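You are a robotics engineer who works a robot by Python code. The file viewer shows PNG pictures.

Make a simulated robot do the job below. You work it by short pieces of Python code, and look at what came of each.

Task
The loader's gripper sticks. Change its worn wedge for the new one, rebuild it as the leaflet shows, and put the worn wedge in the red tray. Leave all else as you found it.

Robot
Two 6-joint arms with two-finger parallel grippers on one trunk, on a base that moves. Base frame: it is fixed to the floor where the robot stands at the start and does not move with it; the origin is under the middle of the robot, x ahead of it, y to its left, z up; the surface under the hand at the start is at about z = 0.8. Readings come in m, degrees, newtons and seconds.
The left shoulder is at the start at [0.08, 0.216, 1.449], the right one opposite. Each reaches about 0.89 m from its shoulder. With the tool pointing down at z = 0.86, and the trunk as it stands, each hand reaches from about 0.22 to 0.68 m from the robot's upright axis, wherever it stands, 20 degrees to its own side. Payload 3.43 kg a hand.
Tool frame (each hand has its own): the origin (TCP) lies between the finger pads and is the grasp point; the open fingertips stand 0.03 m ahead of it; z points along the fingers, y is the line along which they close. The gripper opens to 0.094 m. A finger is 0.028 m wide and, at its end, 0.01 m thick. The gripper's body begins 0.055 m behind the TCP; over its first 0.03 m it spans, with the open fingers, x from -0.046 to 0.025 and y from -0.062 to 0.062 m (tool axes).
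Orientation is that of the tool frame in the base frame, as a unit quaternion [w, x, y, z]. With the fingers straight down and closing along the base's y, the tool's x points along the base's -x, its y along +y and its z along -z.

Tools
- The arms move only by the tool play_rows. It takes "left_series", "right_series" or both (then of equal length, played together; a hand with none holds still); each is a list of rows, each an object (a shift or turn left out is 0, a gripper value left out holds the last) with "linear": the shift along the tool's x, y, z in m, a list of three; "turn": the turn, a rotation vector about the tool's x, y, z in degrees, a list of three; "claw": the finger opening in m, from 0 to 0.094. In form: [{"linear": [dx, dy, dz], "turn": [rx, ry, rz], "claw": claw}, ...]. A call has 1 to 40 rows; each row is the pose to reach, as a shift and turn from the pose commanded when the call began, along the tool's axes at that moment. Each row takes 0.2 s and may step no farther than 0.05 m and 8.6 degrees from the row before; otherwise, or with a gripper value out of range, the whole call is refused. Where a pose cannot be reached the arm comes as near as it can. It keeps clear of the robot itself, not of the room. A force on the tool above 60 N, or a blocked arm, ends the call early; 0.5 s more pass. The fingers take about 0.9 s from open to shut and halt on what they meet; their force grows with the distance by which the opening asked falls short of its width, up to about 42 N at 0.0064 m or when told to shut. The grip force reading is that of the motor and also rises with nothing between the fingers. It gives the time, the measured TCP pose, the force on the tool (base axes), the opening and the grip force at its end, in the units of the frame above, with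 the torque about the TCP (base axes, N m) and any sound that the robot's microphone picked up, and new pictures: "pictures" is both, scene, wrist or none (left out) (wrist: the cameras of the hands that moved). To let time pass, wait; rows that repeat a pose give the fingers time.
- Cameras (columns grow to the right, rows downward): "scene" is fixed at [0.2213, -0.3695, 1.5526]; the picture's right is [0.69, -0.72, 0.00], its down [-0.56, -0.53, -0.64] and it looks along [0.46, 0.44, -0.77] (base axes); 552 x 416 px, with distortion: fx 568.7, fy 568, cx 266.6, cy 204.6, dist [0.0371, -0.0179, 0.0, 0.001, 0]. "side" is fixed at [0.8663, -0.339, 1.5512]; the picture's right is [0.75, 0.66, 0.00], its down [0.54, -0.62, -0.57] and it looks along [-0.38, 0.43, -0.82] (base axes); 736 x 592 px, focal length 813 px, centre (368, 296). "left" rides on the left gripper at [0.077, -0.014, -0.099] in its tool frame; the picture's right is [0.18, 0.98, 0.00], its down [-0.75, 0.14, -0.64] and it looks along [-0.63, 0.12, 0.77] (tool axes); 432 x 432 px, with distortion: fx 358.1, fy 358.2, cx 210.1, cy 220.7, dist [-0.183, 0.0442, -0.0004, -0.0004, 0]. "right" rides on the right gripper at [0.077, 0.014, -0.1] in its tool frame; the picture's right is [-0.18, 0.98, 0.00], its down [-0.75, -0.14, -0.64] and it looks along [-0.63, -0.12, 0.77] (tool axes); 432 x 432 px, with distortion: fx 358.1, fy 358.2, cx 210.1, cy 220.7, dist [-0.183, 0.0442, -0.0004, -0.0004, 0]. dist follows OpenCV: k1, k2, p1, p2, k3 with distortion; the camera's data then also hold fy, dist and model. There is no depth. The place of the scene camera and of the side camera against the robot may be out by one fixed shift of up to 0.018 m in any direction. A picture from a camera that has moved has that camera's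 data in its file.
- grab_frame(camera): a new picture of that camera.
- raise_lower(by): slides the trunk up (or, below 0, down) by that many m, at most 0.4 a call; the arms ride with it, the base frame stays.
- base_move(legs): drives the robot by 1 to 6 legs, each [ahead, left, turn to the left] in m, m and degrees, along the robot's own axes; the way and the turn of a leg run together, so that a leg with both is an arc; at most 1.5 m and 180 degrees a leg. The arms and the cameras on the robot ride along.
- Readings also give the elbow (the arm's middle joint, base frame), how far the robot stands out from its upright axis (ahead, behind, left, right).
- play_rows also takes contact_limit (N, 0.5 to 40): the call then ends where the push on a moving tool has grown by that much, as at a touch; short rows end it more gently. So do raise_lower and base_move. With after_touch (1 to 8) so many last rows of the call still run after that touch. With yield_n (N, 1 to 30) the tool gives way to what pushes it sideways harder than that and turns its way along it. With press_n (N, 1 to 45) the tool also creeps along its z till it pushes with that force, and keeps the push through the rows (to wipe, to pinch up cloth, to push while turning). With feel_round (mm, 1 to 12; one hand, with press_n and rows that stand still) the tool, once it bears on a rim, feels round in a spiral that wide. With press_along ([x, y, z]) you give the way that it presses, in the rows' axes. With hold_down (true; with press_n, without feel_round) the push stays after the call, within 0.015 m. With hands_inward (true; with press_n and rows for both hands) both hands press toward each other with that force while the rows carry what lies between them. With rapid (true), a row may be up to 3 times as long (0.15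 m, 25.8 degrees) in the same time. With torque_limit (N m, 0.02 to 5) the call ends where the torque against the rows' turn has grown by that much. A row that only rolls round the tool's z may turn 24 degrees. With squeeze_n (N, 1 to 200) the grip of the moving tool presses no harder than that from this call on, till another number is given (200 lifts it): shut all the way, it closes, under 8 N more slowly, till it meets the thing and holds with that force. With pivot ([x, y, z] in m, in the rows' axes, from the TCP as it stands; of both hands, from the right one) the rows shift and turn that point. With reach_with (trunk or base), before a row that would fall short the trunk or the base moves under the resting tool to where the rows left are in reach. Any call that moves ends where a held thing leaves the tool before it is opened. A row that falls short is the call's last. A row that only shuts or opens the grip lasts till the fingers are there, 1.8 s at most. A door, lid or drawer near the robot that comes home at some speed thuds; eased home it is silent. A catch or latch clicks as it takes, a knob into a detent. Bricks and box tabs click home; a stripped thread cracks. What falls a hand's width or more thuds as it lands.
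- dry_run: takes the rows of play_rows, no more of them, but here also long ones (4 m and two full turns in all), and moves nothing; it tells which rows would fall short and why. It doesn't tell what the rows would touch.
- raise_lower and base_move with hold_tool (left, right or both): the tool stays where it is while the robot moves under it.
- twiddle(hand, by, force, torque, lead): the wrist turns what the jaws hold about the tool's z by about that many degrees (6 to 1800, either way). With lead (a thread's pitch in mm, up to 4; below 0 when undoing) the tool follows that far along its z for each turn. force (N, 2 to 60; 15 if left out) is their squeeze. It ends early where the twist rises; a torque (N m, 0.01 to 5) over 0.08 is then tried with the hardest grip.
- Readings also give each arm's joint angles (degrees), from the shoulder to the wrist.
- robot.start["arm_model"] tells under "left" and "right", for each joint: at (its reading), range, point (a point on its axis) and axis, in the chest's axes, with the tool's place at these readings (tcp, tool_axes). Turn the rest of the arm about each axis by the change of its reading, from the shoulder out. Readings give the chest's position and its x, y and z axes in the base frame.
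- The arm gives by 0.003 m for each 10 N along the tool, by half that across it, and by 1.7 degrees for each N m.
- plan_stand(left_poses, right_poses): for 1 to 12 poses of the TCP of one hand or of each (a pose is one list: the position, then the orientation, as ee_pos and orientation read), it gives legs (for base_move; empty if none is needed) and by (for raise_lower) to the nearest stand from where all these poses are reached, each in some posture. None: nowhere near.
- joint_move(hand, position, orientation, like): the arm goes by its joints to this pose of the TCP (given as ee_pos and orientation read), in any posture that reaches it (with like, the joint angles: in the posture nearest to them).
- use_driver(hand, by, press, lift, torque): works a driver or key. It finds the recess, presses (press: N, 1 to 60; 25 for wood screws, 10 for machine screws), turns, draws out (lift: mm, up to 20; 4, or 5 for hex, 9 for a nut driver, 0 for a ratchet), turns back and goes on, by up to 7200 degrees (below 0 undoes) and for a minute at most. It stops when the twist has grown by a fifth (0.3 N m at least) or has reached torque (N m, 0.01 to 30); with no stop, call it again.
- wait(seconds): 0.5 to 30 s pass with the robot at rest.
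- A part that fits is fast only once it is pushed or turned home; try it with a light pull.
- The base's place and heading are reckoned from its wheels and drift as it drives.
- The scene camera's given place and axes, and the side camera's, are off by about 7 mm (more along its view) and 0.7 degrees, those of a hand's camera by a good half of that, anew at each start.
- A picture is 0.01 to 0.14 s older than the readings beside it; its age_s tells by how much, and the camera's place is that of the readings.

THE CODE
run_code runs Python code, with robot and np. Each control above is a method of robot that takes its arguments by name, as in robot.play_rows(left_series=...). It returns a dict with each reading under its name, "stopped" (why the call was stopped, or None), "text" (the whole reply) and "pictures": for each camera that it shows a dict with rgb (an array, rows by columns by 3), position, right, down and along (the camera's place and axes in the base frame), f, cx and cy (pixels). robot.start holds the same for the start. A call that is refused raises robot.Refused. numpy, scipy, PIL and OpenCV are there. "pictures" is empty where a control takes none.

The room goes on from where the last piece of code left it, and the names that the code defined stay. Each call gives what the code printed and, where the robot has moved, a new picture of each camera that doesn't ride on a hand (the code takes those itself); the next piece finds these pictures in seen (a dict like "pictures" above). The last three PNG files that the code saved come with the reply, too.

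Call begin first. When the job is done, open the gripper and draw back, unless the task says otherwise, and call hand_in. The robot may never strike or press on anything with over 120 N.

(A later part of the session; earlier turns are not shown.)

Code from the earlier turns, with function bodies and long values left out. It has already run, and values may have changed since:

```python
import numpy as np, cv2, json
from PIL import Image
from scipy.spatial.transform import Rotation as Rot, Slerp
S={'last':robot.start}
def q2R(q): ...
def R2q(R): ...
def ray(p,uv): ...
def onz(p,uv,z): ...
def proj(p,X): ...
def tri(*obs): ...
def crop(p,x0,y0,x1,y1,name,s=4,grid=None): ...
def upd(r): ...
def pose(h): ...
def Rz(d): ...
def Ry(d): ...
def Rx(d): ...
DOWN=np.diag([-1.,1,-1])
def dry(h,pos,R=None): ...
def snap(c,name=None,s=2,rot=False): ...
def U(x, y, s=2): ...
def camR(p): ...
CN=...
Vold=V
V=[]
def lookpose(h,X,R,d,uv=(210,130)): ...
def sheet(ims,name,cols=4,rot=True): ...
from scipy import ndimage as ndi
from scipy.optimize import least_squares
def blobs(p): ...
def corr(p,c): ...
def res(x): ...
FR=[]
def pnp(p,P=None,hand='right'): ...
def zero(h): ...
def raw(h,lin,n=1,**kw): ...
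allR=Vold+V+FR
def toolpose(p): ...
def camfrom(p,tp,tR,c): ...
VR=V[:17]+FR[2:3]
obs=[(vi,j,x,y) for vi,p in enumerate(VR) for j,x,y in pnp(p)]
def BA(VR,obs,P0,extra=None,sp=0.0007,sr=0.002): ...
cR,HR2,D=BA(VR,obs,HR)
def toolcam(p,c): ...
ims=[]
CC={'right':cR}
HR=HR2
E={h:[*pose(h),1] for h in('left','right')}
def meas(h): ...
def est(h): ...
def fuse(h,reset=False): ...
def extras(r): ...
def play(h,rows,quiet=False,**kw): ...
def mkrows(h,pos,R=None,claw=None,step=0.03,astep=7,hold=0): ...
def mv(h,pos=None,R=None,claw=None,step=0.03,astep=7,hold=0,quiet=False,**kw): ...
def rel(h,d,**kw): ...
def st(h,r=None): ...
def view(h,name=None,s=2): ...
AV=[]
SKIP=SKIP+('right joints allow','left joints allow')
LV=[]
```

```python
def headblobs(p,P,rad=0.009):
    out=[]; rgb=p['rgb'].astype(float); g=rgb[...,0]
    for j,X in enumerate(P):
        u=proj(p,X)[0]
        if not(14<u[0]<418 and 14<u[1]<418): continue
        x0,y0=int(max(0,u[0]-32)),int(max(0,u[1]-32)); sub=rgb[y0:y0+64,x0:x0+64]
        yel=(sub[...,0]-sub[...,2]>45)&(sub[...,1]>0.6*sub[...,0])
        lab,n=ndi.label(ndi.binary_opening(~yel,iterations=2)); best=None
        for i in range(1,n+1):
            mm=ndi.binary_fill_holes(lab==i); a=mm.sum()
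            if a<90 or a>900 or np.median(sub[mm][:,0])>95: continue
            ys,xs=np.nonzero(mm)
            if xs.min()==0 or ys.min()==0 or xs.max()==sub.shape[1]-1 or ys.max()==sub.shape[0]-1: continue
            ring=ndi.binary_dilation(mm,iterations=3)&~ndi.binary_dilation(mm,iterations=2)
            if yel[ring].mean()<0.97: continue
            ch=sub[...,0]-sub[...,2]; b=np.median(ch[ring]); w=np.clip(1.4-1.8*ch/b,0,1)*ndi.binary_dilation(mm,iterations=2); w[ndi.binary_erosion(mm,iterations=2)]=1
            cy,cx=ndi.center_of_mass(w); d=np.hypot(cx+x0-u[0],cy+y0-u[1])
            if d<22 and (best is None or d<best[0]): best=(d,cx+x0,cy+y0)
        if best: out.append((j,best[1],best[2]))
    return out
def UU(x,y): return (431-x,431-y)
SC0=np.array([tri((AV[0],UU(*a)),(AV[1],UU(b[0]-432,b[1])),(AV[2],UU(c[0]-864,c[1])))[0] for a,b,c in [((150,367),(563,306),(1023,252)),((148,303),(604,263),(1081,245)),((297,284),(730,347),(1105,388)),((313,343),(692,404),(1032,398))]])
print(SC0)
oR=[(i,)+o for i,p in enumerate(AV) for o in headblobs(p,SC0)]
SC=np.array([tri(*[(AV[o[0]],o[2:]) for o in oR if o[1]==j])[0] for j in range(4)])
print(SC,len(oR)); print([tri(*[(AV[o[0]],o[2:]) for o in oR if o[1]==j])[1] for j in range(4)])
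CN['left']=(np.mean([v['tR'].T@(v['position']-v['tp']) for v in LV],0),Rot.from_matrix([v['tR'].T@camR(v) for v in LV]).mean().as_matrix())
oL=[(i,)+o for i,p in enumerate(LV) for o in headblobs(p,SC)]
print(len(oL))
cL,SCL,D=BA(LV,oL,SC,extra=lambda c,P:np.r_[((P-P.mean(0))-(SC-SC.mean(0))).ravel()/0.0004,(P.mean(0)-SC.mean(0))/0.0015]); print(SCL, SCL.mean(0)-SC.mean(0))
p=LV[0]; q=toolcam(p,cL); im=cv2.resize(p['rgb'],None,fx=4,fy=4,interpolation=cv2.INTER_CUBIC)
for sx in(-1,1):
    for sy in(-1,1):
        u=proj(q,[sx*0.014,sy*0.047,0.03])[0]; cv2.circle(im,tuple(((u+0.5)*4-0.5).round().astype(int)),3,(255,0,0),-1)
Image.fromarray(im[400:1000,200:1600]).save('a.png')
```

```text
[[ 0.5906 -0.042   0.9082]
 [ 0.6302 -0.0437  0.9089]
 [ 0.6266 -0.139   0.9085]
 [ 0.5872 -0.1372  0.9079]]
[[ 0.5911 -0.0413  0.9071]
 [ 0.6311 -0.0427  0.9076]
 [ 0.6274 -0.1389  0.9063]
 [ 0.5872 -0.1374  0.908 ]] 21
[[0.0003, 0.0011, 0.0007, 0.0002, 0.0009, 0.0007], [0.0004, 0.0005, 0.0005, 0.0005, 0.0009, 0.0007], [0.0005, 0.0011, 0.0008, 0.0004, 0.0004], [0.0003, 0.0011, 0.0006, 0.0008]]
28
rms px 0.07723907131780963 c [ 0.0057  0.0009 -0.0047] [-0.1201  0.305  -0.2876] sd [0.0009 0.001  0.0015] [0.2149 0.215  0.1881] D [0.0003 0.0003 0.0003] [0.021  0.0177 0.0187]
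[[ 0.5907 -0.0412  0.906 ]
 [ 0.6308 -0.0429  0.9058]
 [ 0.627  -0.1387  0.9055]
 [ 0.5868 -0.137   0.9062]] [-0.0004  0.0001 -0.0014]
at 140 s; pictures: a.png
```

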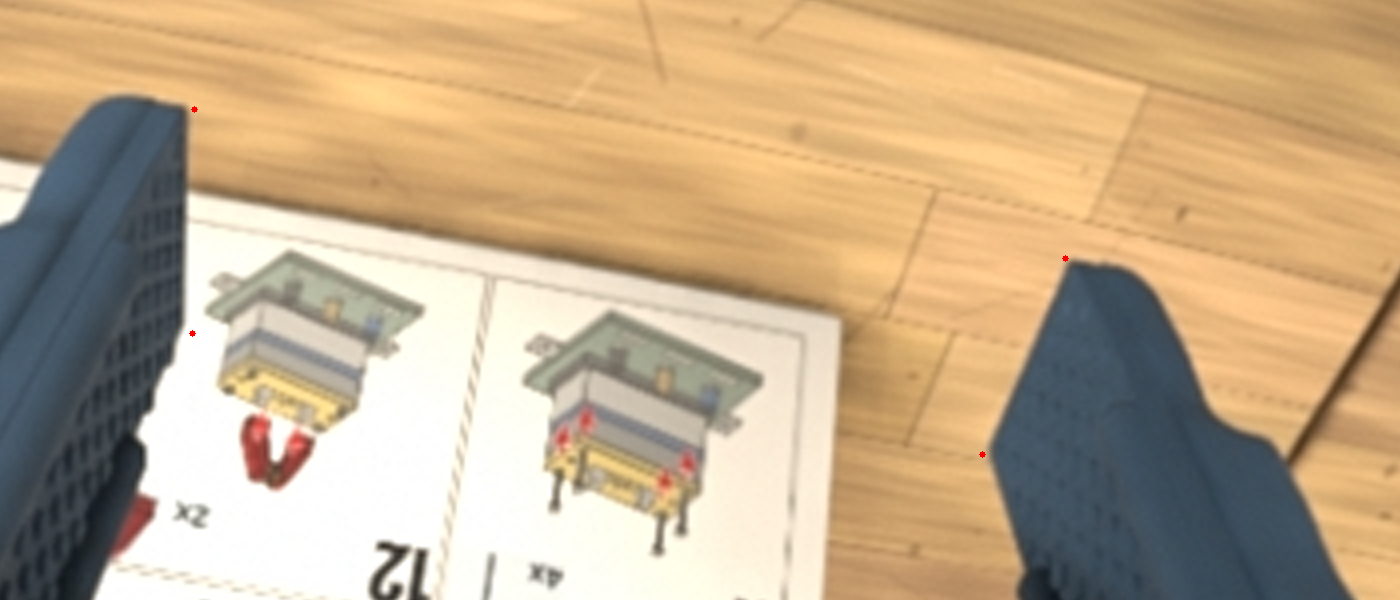

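```python
CC['left']=cL
LV=[camfrom(p,*toolpose(p),cL) for p in LV]
AYAW=-2.28; RA=Rz(AYAW); A0=np.array([0.6090,-0.0900,0.0])
def A(x,y,z): return A0+RA@np.array([x,y,z])
def toA(X): return (np.array(X)-A0)@RA
ZH=0.9067
SC=np.array([A(-0.02,0.048,ZH),A(0.02,0.048,ZH),A(0.02,-0.048,ZH),A(-0.02,-0.048,ZH)]); print(SC)
def refine(p,ob,P):
    tp,tR=p['tp'],p['tR']; c=CC[p['hand']]
    def f(x):
        q=camfrom(p,tp+x[:3],Rot.from_rotvec(x[3:]).as_matrix()@tR,c)
        return np.r_[((proj(q,P[[o[0] for o in ob]])-np.array([o[1:3] for o in ob]))/0.3).ravel(),x[:3]/0.0007,x[3:]/0.0015]
    s=least_squares(f,np.zeros(6),x_scale=0.001); x=s.x
    q=camfrom(p,tp+x[:3],Rot.from_rotvec(x[3:]).as_matrix()@tR,c); q['dx']=x; return q
def refS(p):
    ob=headblobs(p,SC)
    return refine(p,ob,SC) if len(ob)>=1 else p
AV=[refS(p) for p in AV]; LV=[refS(p) for p in LV]
def rect(p,O,ex,ey,xr,yr,sc=8,tick=0.01,lab=True):
    # picture of plane O+a*ex+b*ey ; a to the right, b up; sc px per mm
    a=np.arange(xr[0],xr[1],0.001/sc); b=np.arange(yr[1],yr[0],-0.001/sc)
    aa,bb=np.meshgrid(a,b); X=np.array(O)+aa[...,None]*np.array(ex)+bb[...,None]*np.array(ey)
    Xc=(X-np.array(p['position']))@camR(p); x=Xc[...,0]/Xc[...,2]; y=Xc[...,1]/Xc[...,2]
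    d=np.array(p.get('dist',np.zeros(5))); r2=x*x+y*y; k=1+d[0]*r2+d[1]*r2*r2
    u=(x*k+2*d[2]*x*y+d[3]*(r2+2*x*x))*p['f']+p['cx']; v=(y*k+d[2]*(r2+2*y*y)+2*d[3]*x*y)*p.get('fy',p['f'])+p['cy']
    im=cv2.remap(p['rgb'],u.astype(np.float32),v.astype(np.float32),cv2.INTER_CUBIC)
    ov=im.copy()
    ta=np.arange(np.ceil(xr[0]/tick-1e-6),np.floor(xr[1]/tick+1e-6)+1)*tick; tb=np.arange(np.ceil(yr[0]/tick-1e-6),np.floor(yr[1]/tick+1e-6)+1)*tick
    for t in ta: c=int(round((t-xr[0])*1000*sc)); cv2.line(ov,(c,0),(c,im.shape[0]),(0,255,255),1)
    for t in tb: c=int(round((yr[1]-t)*1000*sc)); cv2.line(ov,(0,c),(im.shape[1],c),(0,255,255),1)
    im=cv2.addWeighted(im,0.6,ov,0.4,0)
    if lab:
        for t in ta: cv2.putText(im,f'{t*1000:.0f}',(int((t-xr[0])*1000*sc)+2,12),0,0.4,(0,255,255),1)
        for t in tb: cv2.putText(im,f'{t*1000:.0f}',(2,int((yr[1]-t)*1000*sc)-2),0,0.4,(0,255,255),1)
    return im
eX,eY,eZ=RA.T
def top(p,z,xr=(-0.04,0.04),yr=(-0.07,0.07),**k): # right = -y , up = +x ; labels along top are -y
    return rect(p,A(0,0,z),-eY,eX,(-yr[1],-yr[0]),xr,**k)
def front(p,x,yr=(-0.06,0.06),zr=(0.89,0.97),**k):
    return rect(p,A(x,0,0),-eY,eZ,(-yr[1],-yr[0]),zr,**k)
def save(ims,name,cols=2):
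    H=max(i.shape[0] for i in ims);W=max(i.shape[1] for i in ims)
    ims=[np.pad(i,((0,H-i.shape[0]+4),(0,W-i.shape[1]+4),(0,0))) for i in ims]
    while len(ims)%cols: ims.append(np.zeros_like(ims[0]))
    Image.fromarray(np.vstack([np.hstack(ims[i:i+cols]) for i in range(0,len(ims),cols)])).save(name)
save([top(p,0.903,sc=6) for p in (AV[0],AV[2],AV[6],LV[3])],'a.png')
save([front(p,-0.01,sc=7) for p in (AV[0],LV[2],LV[3],AV[5])],'b.png')
```

```text
[[ 0.5909 -0.0412  0.9067]
 [ 0.6309 -0.0428  0.9067]
 [ 0.6271 -0.1388  0.9067]
 [ 0.5871 -0.1372  0.9067]]
at 140 s; pictures: a.png, b.png
```

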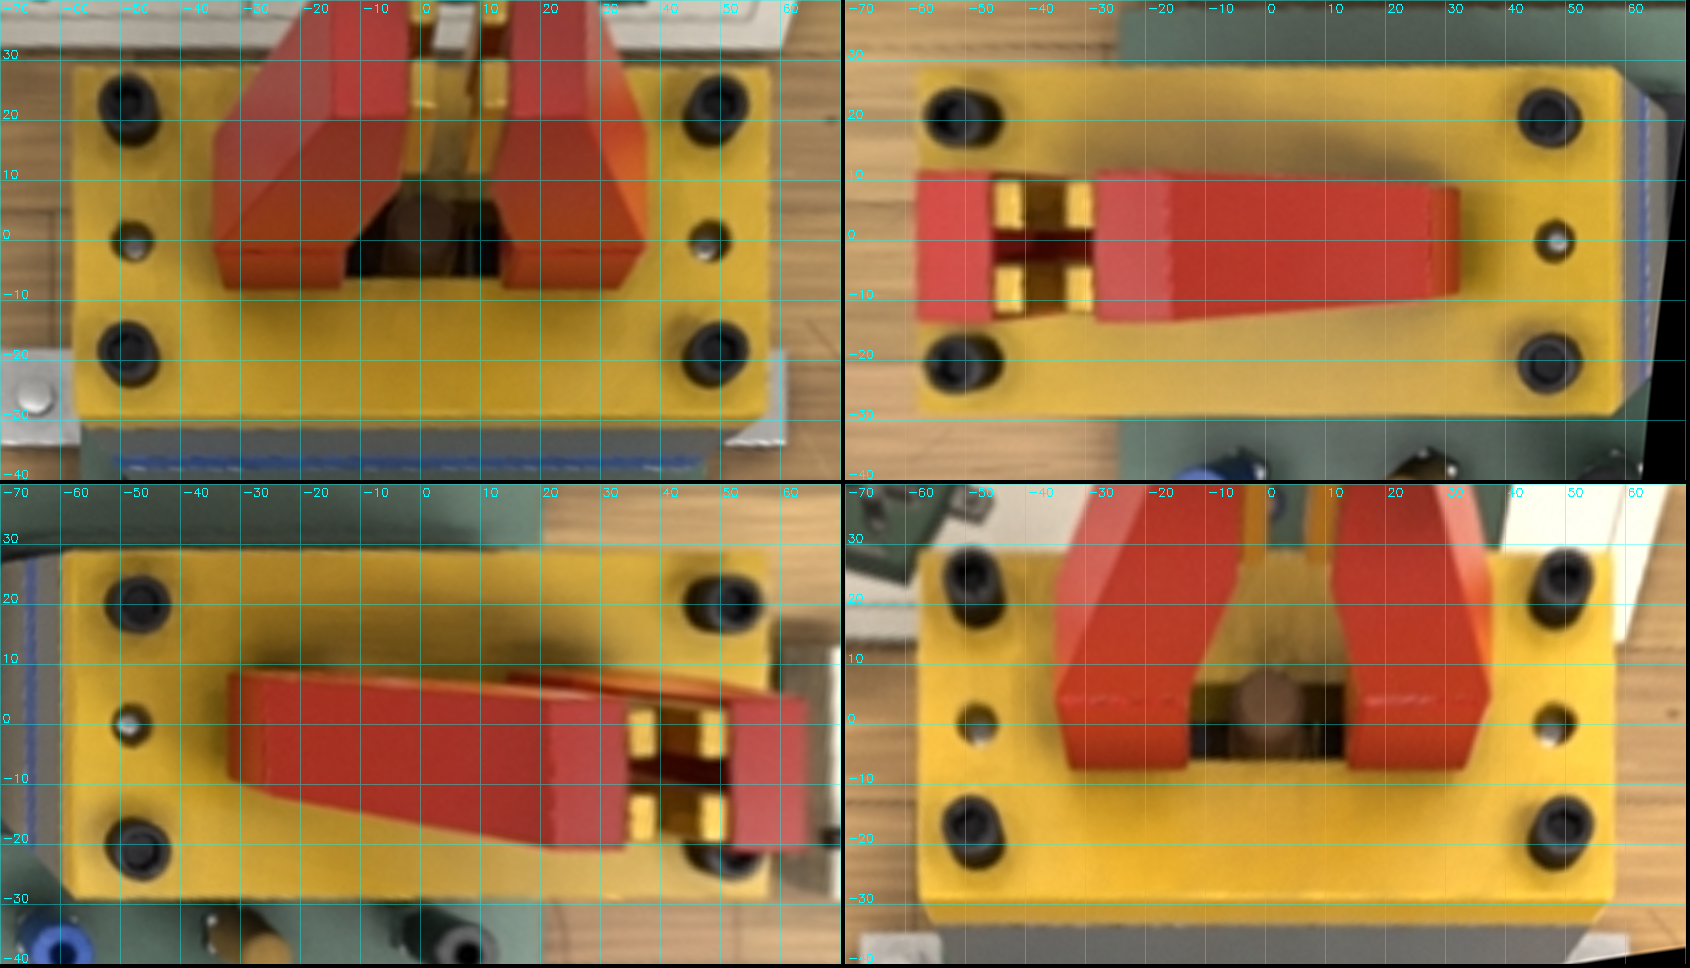

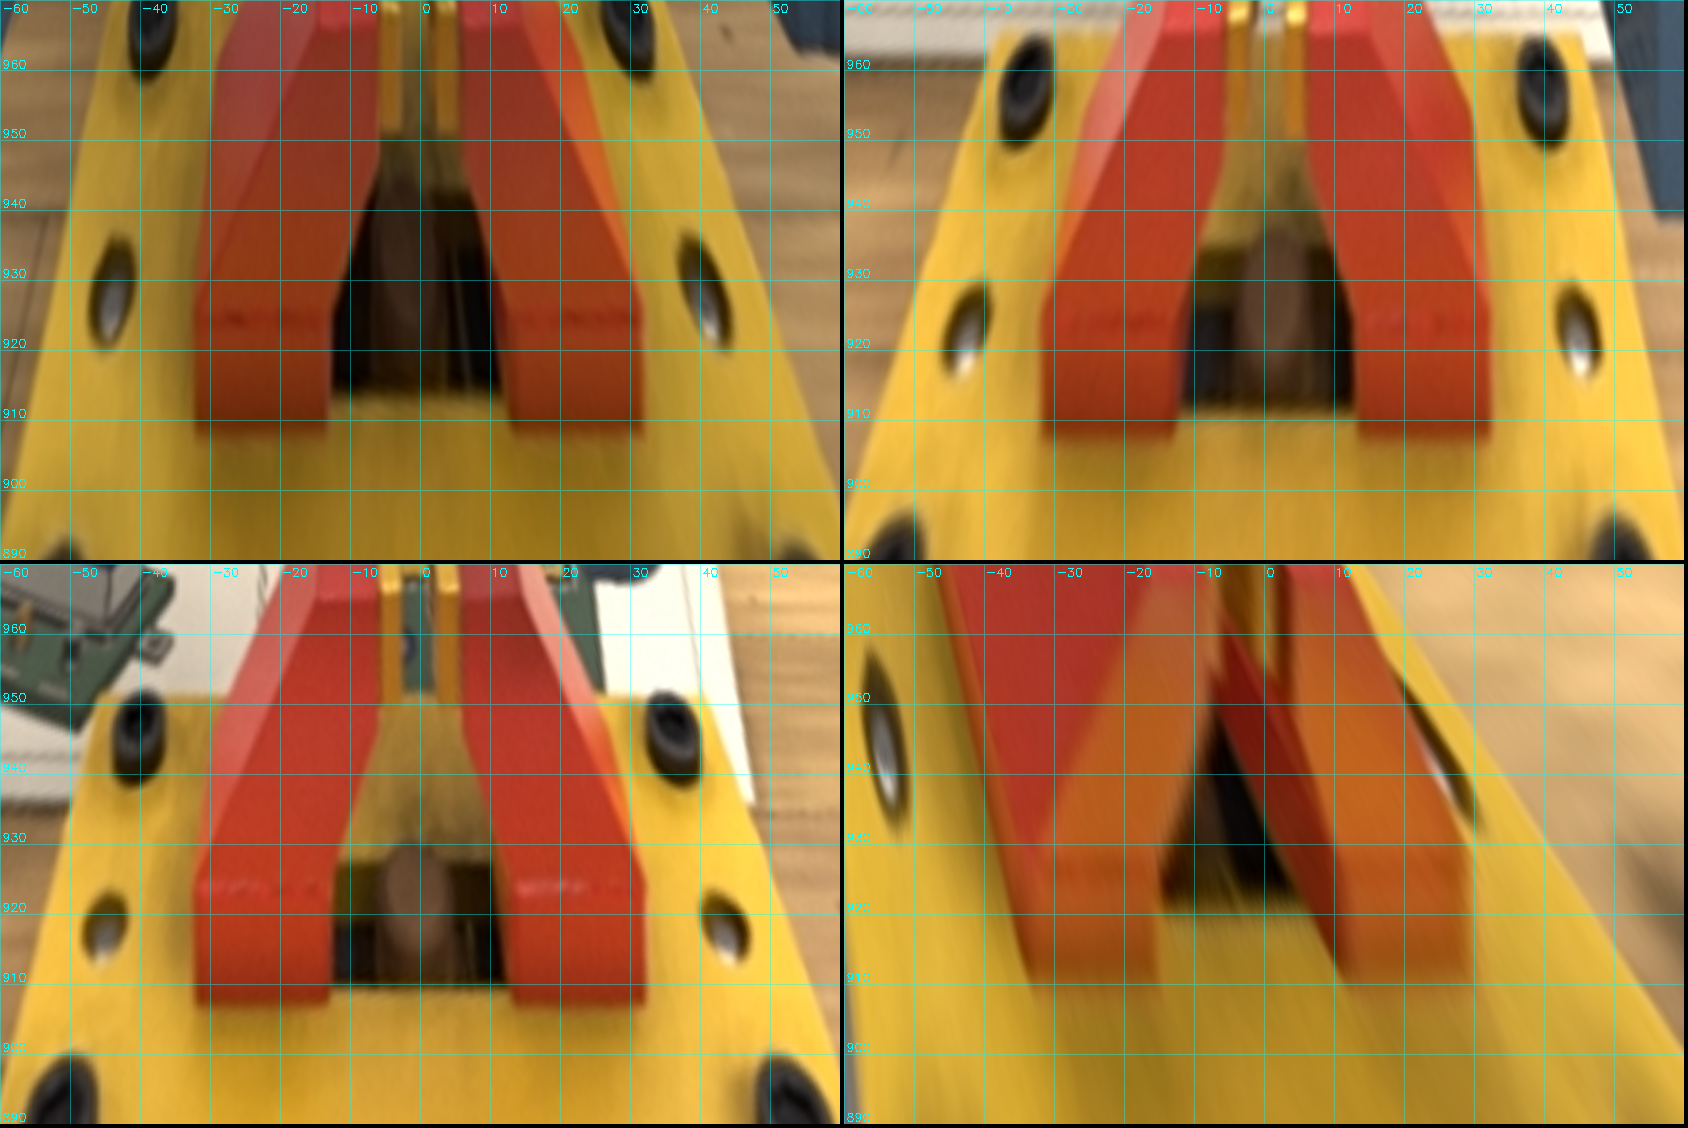

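```python
def YW(a): return Rz(AYAW+a)@DOWN
def vS(h,name=None):
    p=refS(view(h,name)); print('true tcp in A',toA(p['tp']),'est in A',toA(est(h)[0]),'n',len(headblobs(p,SC))); return p
mv('left',A(0,0.06,1.01),YW(-90),claw=0.04)
mv('left',A(0,0.0225,1.005),YW(-90))
p=vS('left')
mv('left',A(0,0.0225,0.947),step=0.01,contact_limit=5)
p=vS('left','a.png')
```

```text
left p [ 0.6119 -0.0304  1.0098] est [ 0.6114 -0.0301  1.01  ] ypr [-92.3  -0.1   0.2] F [0.4, -0.4, -0.3] T [0.02, 0.04, -0.02] w 0.04 gf 0.1 stop None
left p [ 0.6104 -0.0675  1.0069] est [ 0.61   -0.0675  1.0052] ypr [-92.1  -0.1   0.2] F [-1.1, -0.1, -0.3] T [0.0, 0.01, 0.0] w 0.04 gf 0.0 stop None
true tcp in A [0.0006 0.0229 1.0067] est in A [0.0001 0.0225 1.0052] n 2
left p [ 0.6076 -0.0668  0.9462] est [ 0.6096 -0.0674  0.9469] ypr [-92.1  -0.1   0.1] F [-0.8, -0.4, 0.1] T [0.0, 0.01, -0.04] w 0.04 gf 0.1 stop None
true tcp in A [-0.0015  0.0229  0.9472] est in A [-0.0003  0.0226  0.9469] n 2
at 148 s; pictures: scene, side, a.png
```

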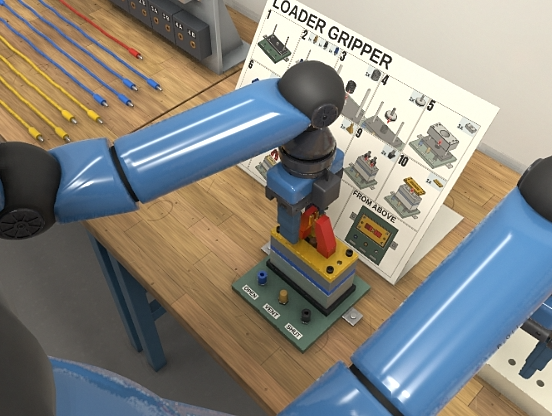

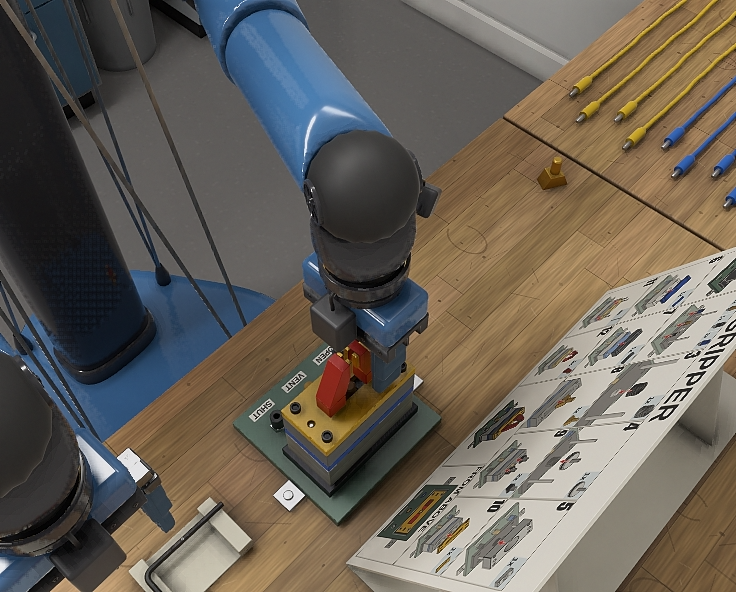

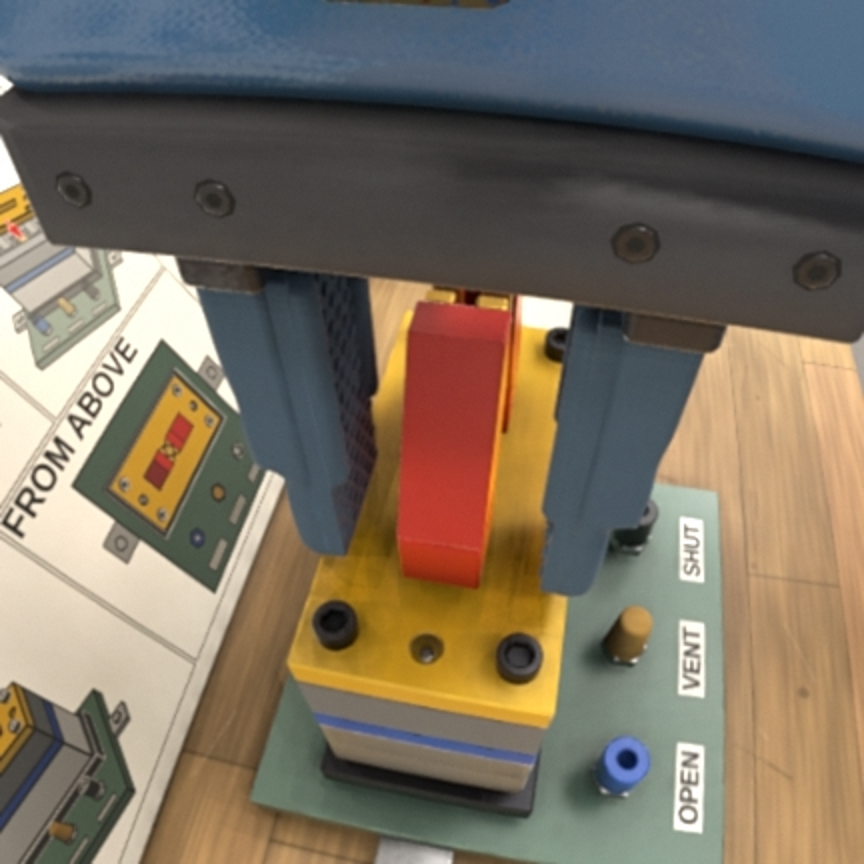

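```python
def F(h,t=0.6):
    r=upd(robot.wait(seconds=t)); return np.array(r[h+'_mean force'])
def relA(h,d,**kw): return rel(h,RA@np.array(d,float),**kw)
relA('left',(0.001,0,0))
mv('left',claw=0.0,hold=1,squeeze_n=30)
print(F('left'))
G1=vS('left')
r=rel('left',(0,0,0.008),step=0.002,contact_limit=15)
print(F('left'))
p=vS('left','a.png')
```

```text
left p [ 0.6103 -0.0662  0.9452] est [ 0.6106 -0.0673  0.9467] ypr [-92.1  -0.1   0.1] F [-0.1, 1.3, -0.4] T [0.0, -0.02, -0.03] w 0.04 gf 0.1 stop None
left p [ 0.6105 -0.0672  0.9469] est [ 0.6106 -0.0673  0.9467] ypr [-92.1  -0.1   0.1] F [0.14, -0.14, 0.6] T [0.01, 0.01, 0.01] w 0.0213 gf 26.4 stop None
[ 0.23 -0.24  1.33]
true tcp in A [-0.0002  0.0227  0.9475] est in A [0.0007 0.0227 0.9467] n 2
left p [ 0.6117 -0.0675  0.9558] est [ 0.6107 -0.0673  0.9549] ypr [-92.3  -0.1   0.2] F [-0.4, 0.5, -1.3] T [0.01, 0.02, 0.0] w 0.0213 gf 26.3 stop None
  >> ['heard: pop']
[-0.87  0.09 -0.21]
true tcp in A [0.001  0.0224 0.955 ] est in A [0.0008 0.0227 0.9549] n 2
at 154 s; pictures: scene, side, a.png
```

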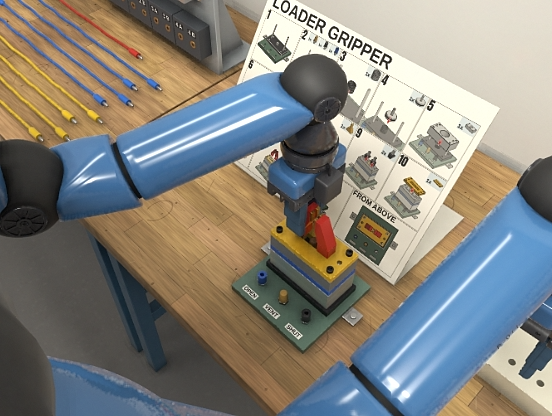

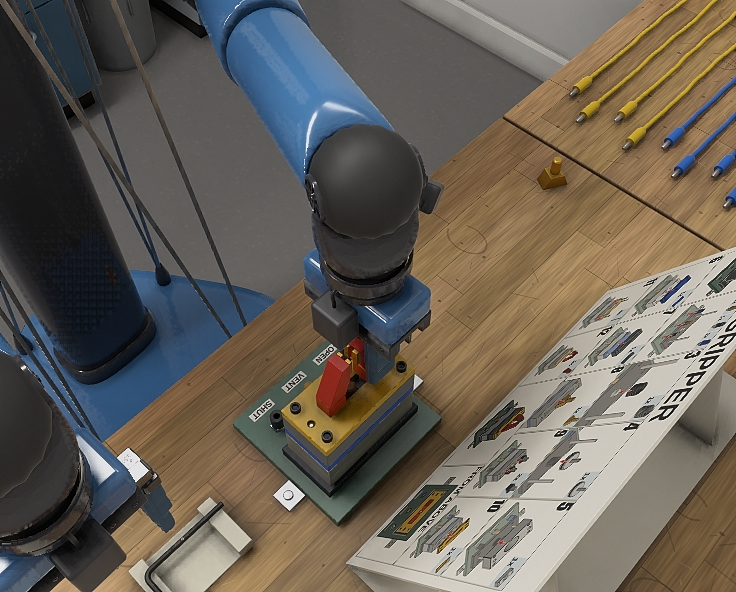

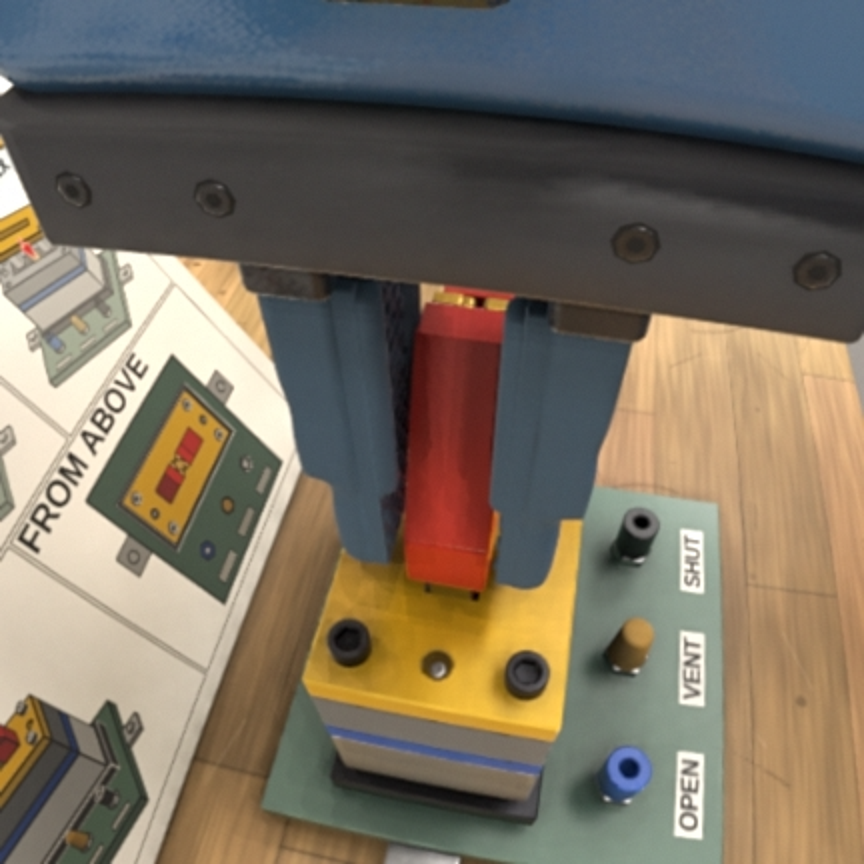

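```python
r=rel('left',(0,0,0.025),step=0.005,contact_limit=8)
p=vS('left','a.png')
mv('left',A(0,0.08,0.985))
PF1=np.array([0.60,0.24,0.0])
mv('left',PF1+[0,0,0.87])
r=mv('left',PF1+[0,0,0.835],step=0.003,contact_limit=3)
print(F('left'))
p=view('left','b.png')
```

```text
left p [ 0.6102 -0.0675  0.9797] est [ 0.6106 -0.0673  0.9798] ypr [-92.1  -0.2   0.2] F [0.4, -0.3, -1.0] T [0.01, -0.02, 0.0] w 0.0213 gf 27.1 stop None
true tcp in A [0.001  0.0222 0.9803] est in A [0.0007 0.0227 0.9798] n 2
left p [ 0.6137 -0.0102  0.9849] est [ 0.6124 -0.0101  0.985 ] ypr [-92.3  -0.1  -0.1] F [-0.1, 0.3, -0.5] T [0.04, 0.02, 0.01] w 0.0213 gf 26.9 stop None
left p [0.5995 0.2393 0.8683] est [0.5999 0.2399 0.8698] ypr [-92.3   0.1  -0.1] F [0.2, -0.1, -1.3] T [-0.01, 0.0, -0.01] w 0.0213 gf 27.8 stop None
left p [0.6003 0.2394 0.8421] est [0.6003 0.2394 0.8421] ypr [-92.3  -0.1  -0.1] F [-0.3, 0.7, 0.5] T [-0.01, 0.03, -0.02] w 0.0213 gf 26.8 stop stopped in row 12 (left hand): the force on the tool changed by as much as was asked; the commanded pose now lies on the row's line, as far along as the tool got
  >> ["stopped in row 12 (left hand): the force on the tool changed by as much as was asked; the commanded pose now lies on the row's line, as far along as the tool got"]
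[0.   0.11 0.37]
at 164 s; pictures: scene, side, a.png, b.png
```

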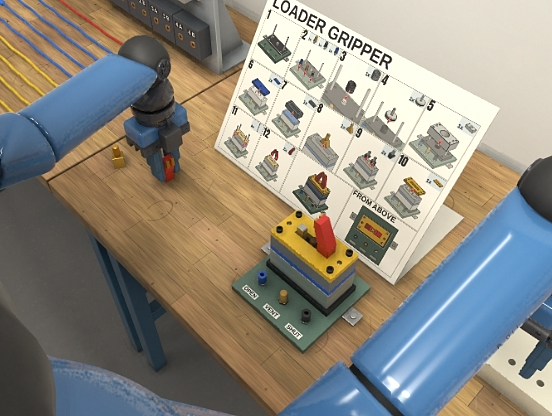

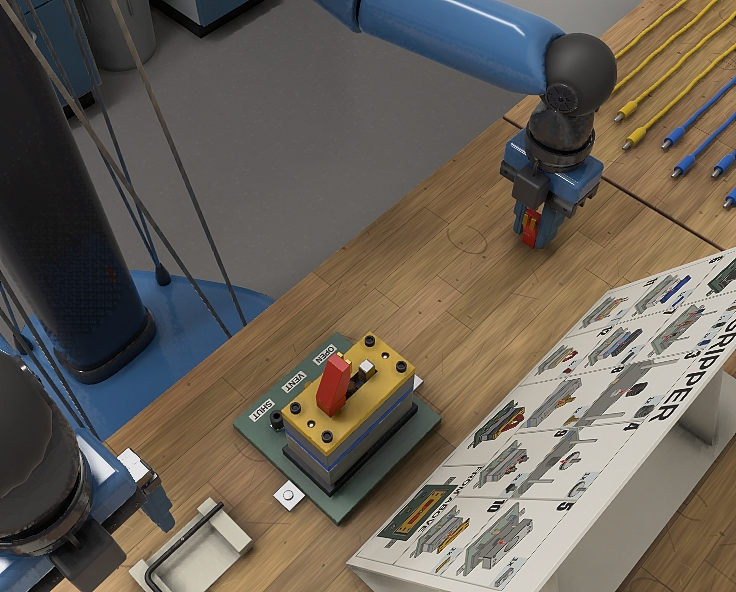

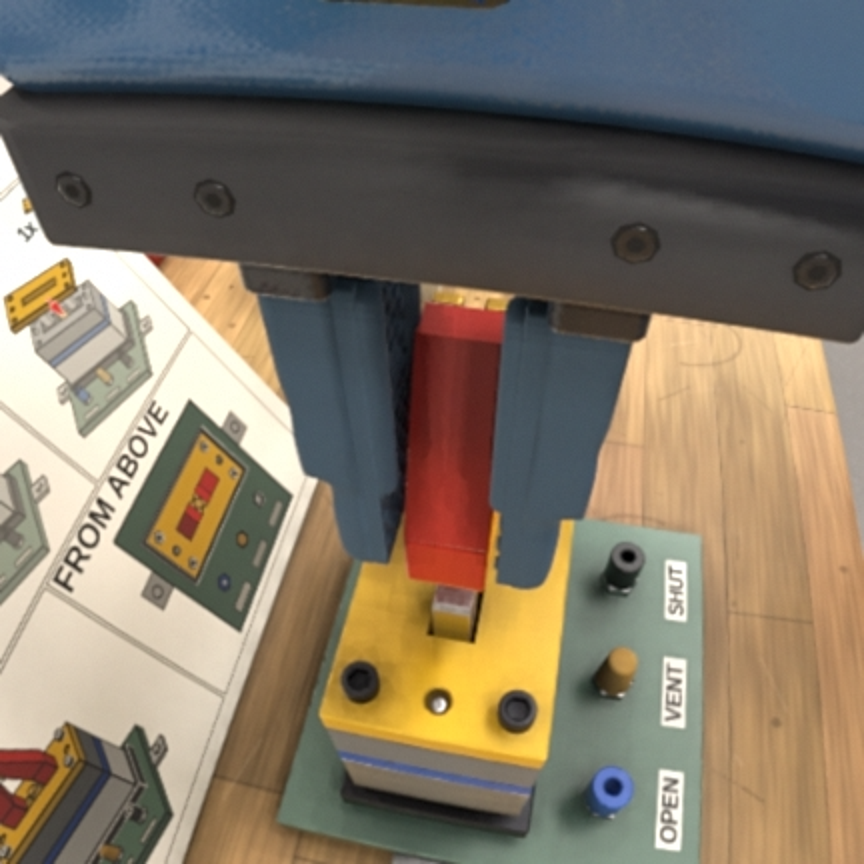

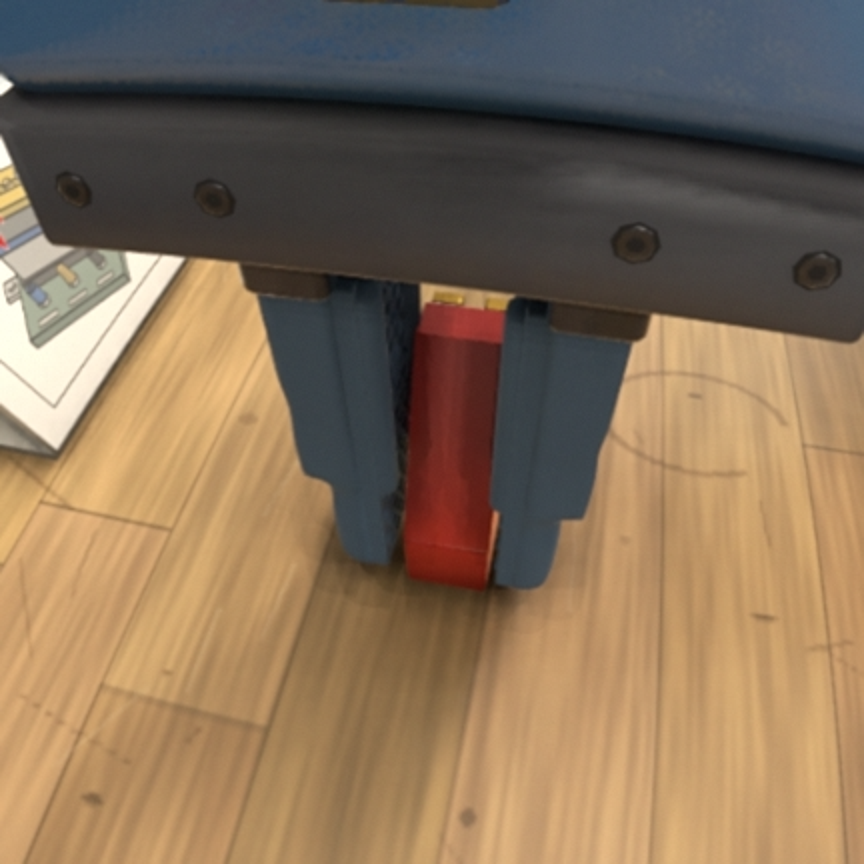

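```python
def extras(r): return [l[:230] for l in r['text'].split('\n') if (not l.startswith(SKIP) or 'sound' in l) and l!=r['stopped']]
def st(h,r=None):
    r=S['last']; p,R=pose(h)
    e=Rot.from_matrix(R@DOWN.T).as_euler('ZYX',degrees=True)
    print(h,'p',p,'est',E[h][0],'ypr',e.round(1),'F',r.get(h+'_mean force',r[h+'_wrist_force']),'T',r[h+'_ft_torque'],'w',r[h+'_gripper_width'],'gf',r[h+'_gripper_force'],'stop',(r.get('stopped') or '')[:90])
F1held=p
mv('left',claw=0.045,hold=1)
F1put=view('left'); PUT={'f1':est('left')}
mv('left',PF1+[0,0,0.92],step=0.02)
view('left','a.png')
mv('left',A(0,0.1,1.0),YW(0))
mv('left',A(0,-0.0225,1.01),YW(90),claw=0.04)
p=vS('left')
mv('left',A(0,-0.0225,0.947),step=0.01,contact_limit=5)
p=vS('left','b.png')
```

```text
left p [0.6006 0.2412 0.8433] est [0.6004 0.2403 0.8427] ypr [-92.3  -0.1   0.1] F [-0.01, -0.25, 0.31] T [0.01, -0.01, 0.02] w 0.0455 gf 0.0 stop 
left p [0.598  0.2389 0.9208] est [0.5993 0.2396 0.9203] ypr [-92.3   0.    0. ] F [-0.4, -0.3, 0.1] T [0.04, 0.0, 0.0] w 0.0455 gf 0.1 stop 
left p [0.6126 0.0108 0.9991] est [0.6129 0.0101 0.9998] ypr [-2.3  0.2 -0. ] F [0.1, -0.8, 0.9] T [0.0, 0.04, 0.02] w 0.0455 gf 0.0 stop 
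left p [ 0.6082 -0.1128  1.0091] est [ 0.6081 -0.1125  1.0098] ypr [87.7 -0.1  0.1] F [0.5, 0.3, -0.5] T [-0.03, -0.01, -0.01] w 0.0402 gf 0.0 stop 
true tcp in A [-0.0007 -0.0227  1.0101] est in A [ 0.     -0.0226  1.0098] n 3
left p [ 0.6084 -0.1141  0.9455] est [ 0.6082 -0.1128  0.9467] ypr [87.6 -0.  -0.2] F [-0.2, -0.7, 0.3] T [-0.02, 0.03, -0.03] w 0.0402 gf 0.0 stop 
true tcp in A [-0.0002 -0.0236  0.9466] est in A [ 0.0001 -0.0228  0.9467] n 2
at 177 s; pictures: scene, side, a.png, b.png
```

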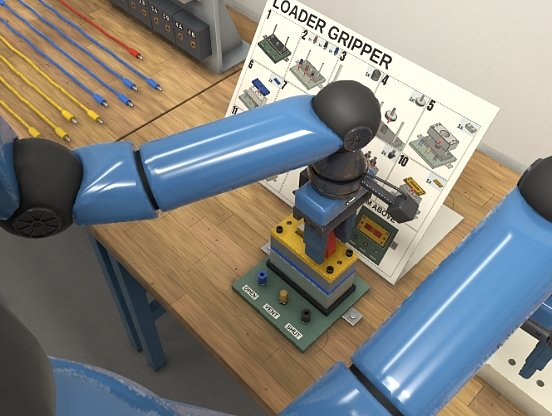

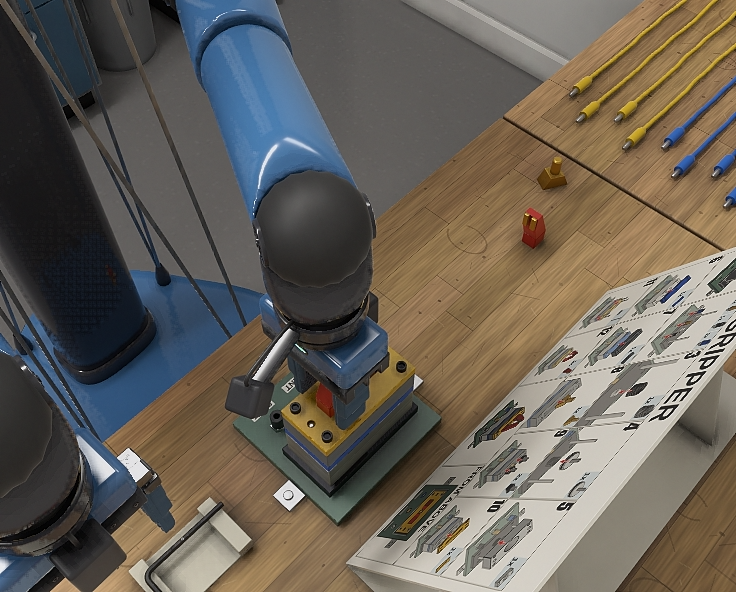

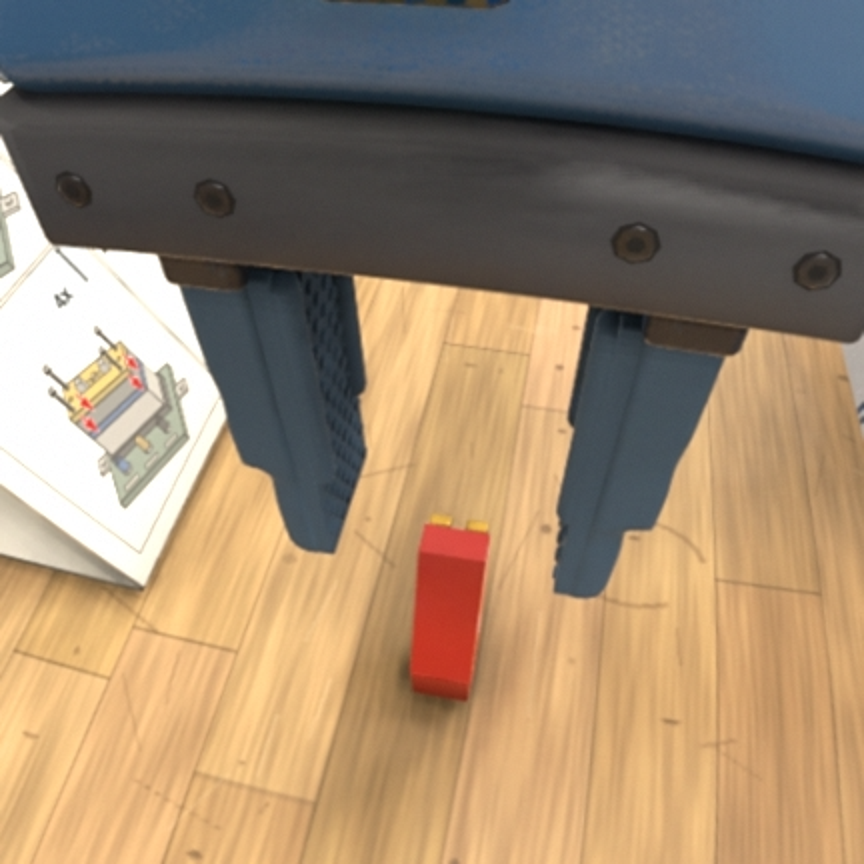

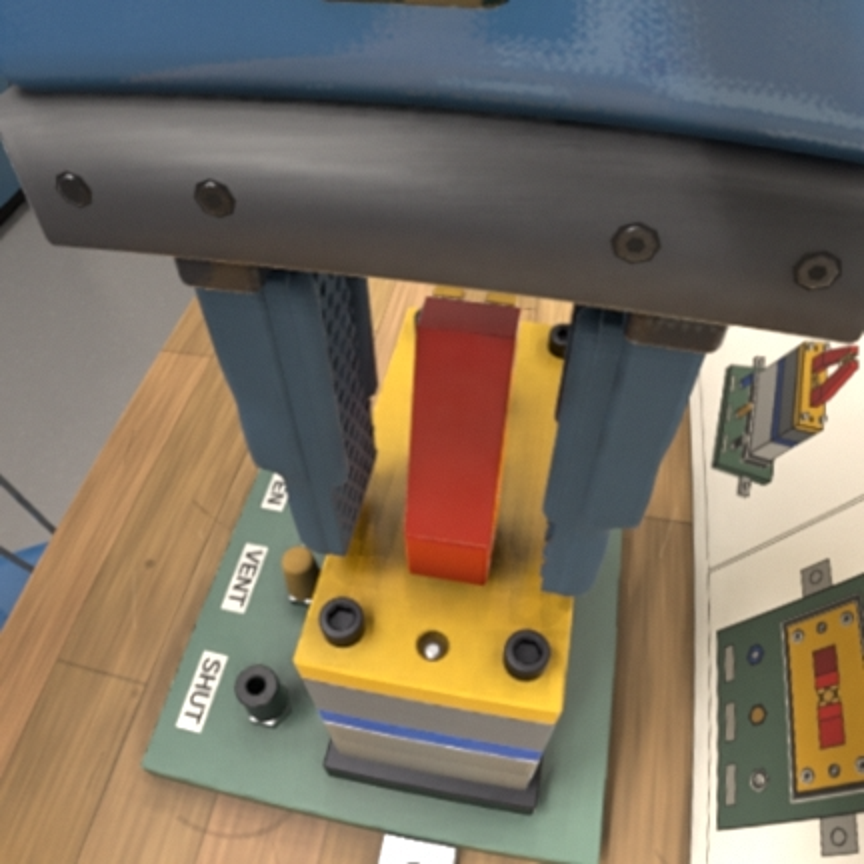

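```python
mv('left',claw=0.0,hold=1,squeeze_n=30)
print(F('left'))
G2=vS('left'); G2e=est('left')
r=rel('left',(0,0,0.008),step=0.002,contact_limit=15)
assert not r['stopped']
r=rel('left',(0,0,0.025),step=0.005,contact_limit=8)
assert not r['stopped']
p=vS('left','a.png')
mv('left',A(0,0.1,0.985))
PF2=np.array([0.54,0.17,0.0])
mv('left',PF2+[0,0,0.87])
r=mv('left',PF2+[0,0,0.835],step=0.003,contact_limit=3)
print(F('left'))
F2held=view('left')
assert r['stopped']
mv('left',claw=0.045,hold=1)
F2put=view('left'); PUT['f2']=est('left')
mv('left',PF2+[0,0,0.93],step=0.02)
mv('left',[0.55,0.31,0.93],YW(0),claw=0.06)
W1=view('left','b.png')
```

```text
left p [ 0.6087 -0.1137  0.9455] est [ 0.6082 -0.1129  0.9466] ypr [87.6  0.1 -0.1] F [-0.05, 0.13, 0.3] T [-0.02, 0.04, -0.01] w 0.0213 gf 25.0 stop 
[-0.5   0.21  0.92]
true tcp in A [ 0.0001 -0.0232  0.9464] est in A [ 0.0001 -0.0229  0.9466] n 2
left p [ 0.6094 -0.1131  0.9558] est [ 0.6084 -0.1129  0.9547] ypr [87.6  0.2 -0.2] F [0.1, -0.3, 0.1] T [-0.02, 0.02, 0.03] w 0.0213 gf 24.7 stop 
  >> ['heard: pop']
left p [ 0.6081 -0.1139  0.9784] est [ 0.6083 -0.113   0.9796] ypr [87.6  0.1 -0.1] F [-0.2, 0.2, 0.2] T [0.01, 0.01, -0.03] w 0.0213 gf 24.3 stop 
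true tcp in A [ 0.0002 -0.0231  0.9785] est in A [ 0.0003 -0.023   0.9796] n 2
left p [0.6135 0.0103 0.9848] est [0.613 0.01  0.985] ypr [87.6  0.1 -0.1] F [0.0, -0.5, -0.7] T [-0.01, -0.04, 0.0] w 0.0213 gf 24.7 stop 
left p [0.5402 0.1713 0.8731] est [0.54   0.1702 0.8704] ypr [87.6  0.1 -0.1] F [-1.3, 0.1, -0.3] T [0.01, 0.02, 0.0] w 0.0213 gf 25.5 stop 
left p [0.5399 0.1709 0.8412] est [0.5399 0.1709 0.8412] ypr [87.6  0.1 -0.1] F [0.3, 0.0, 1.1] T [0.01, 0.04, -0.01] w 0.0213 gf 24.8 stop stopped in row 12 (left hand): the force on the tool changed by as much as was asked; the 
[-0.67 -0.01  1.23]
left p [0.54   0.1709 0.8409] est [0.54   0.1709 0.841 ] ypr [87.6  0.1 -0.1] F [0.0, -0.19, 0.44] T [0.02, -0.01, -0.05] w 0.0453 gf 0.1 stop 
left p [0.5394 0.1689 0.9304] est [0.5398 0.1696 0.9301] ypr [87.6 -0.  -0.2] F [-1.1, 0.2, 0.3] T [0.0, -0.01, 0.0] w 0.0453 gf 0.0 stop 
left p [0.5507 0.3095 0.9303] est [0.5502 0.3099 0.9301] ypr [-2.5  0.   0. ] F [0.1, 0.1, 0.1] T [-0.03, 0.01, 0.01] w 0.0604 gf 0.0 stop
at 198 s; pictures: scene, side, a.png, b.png
```

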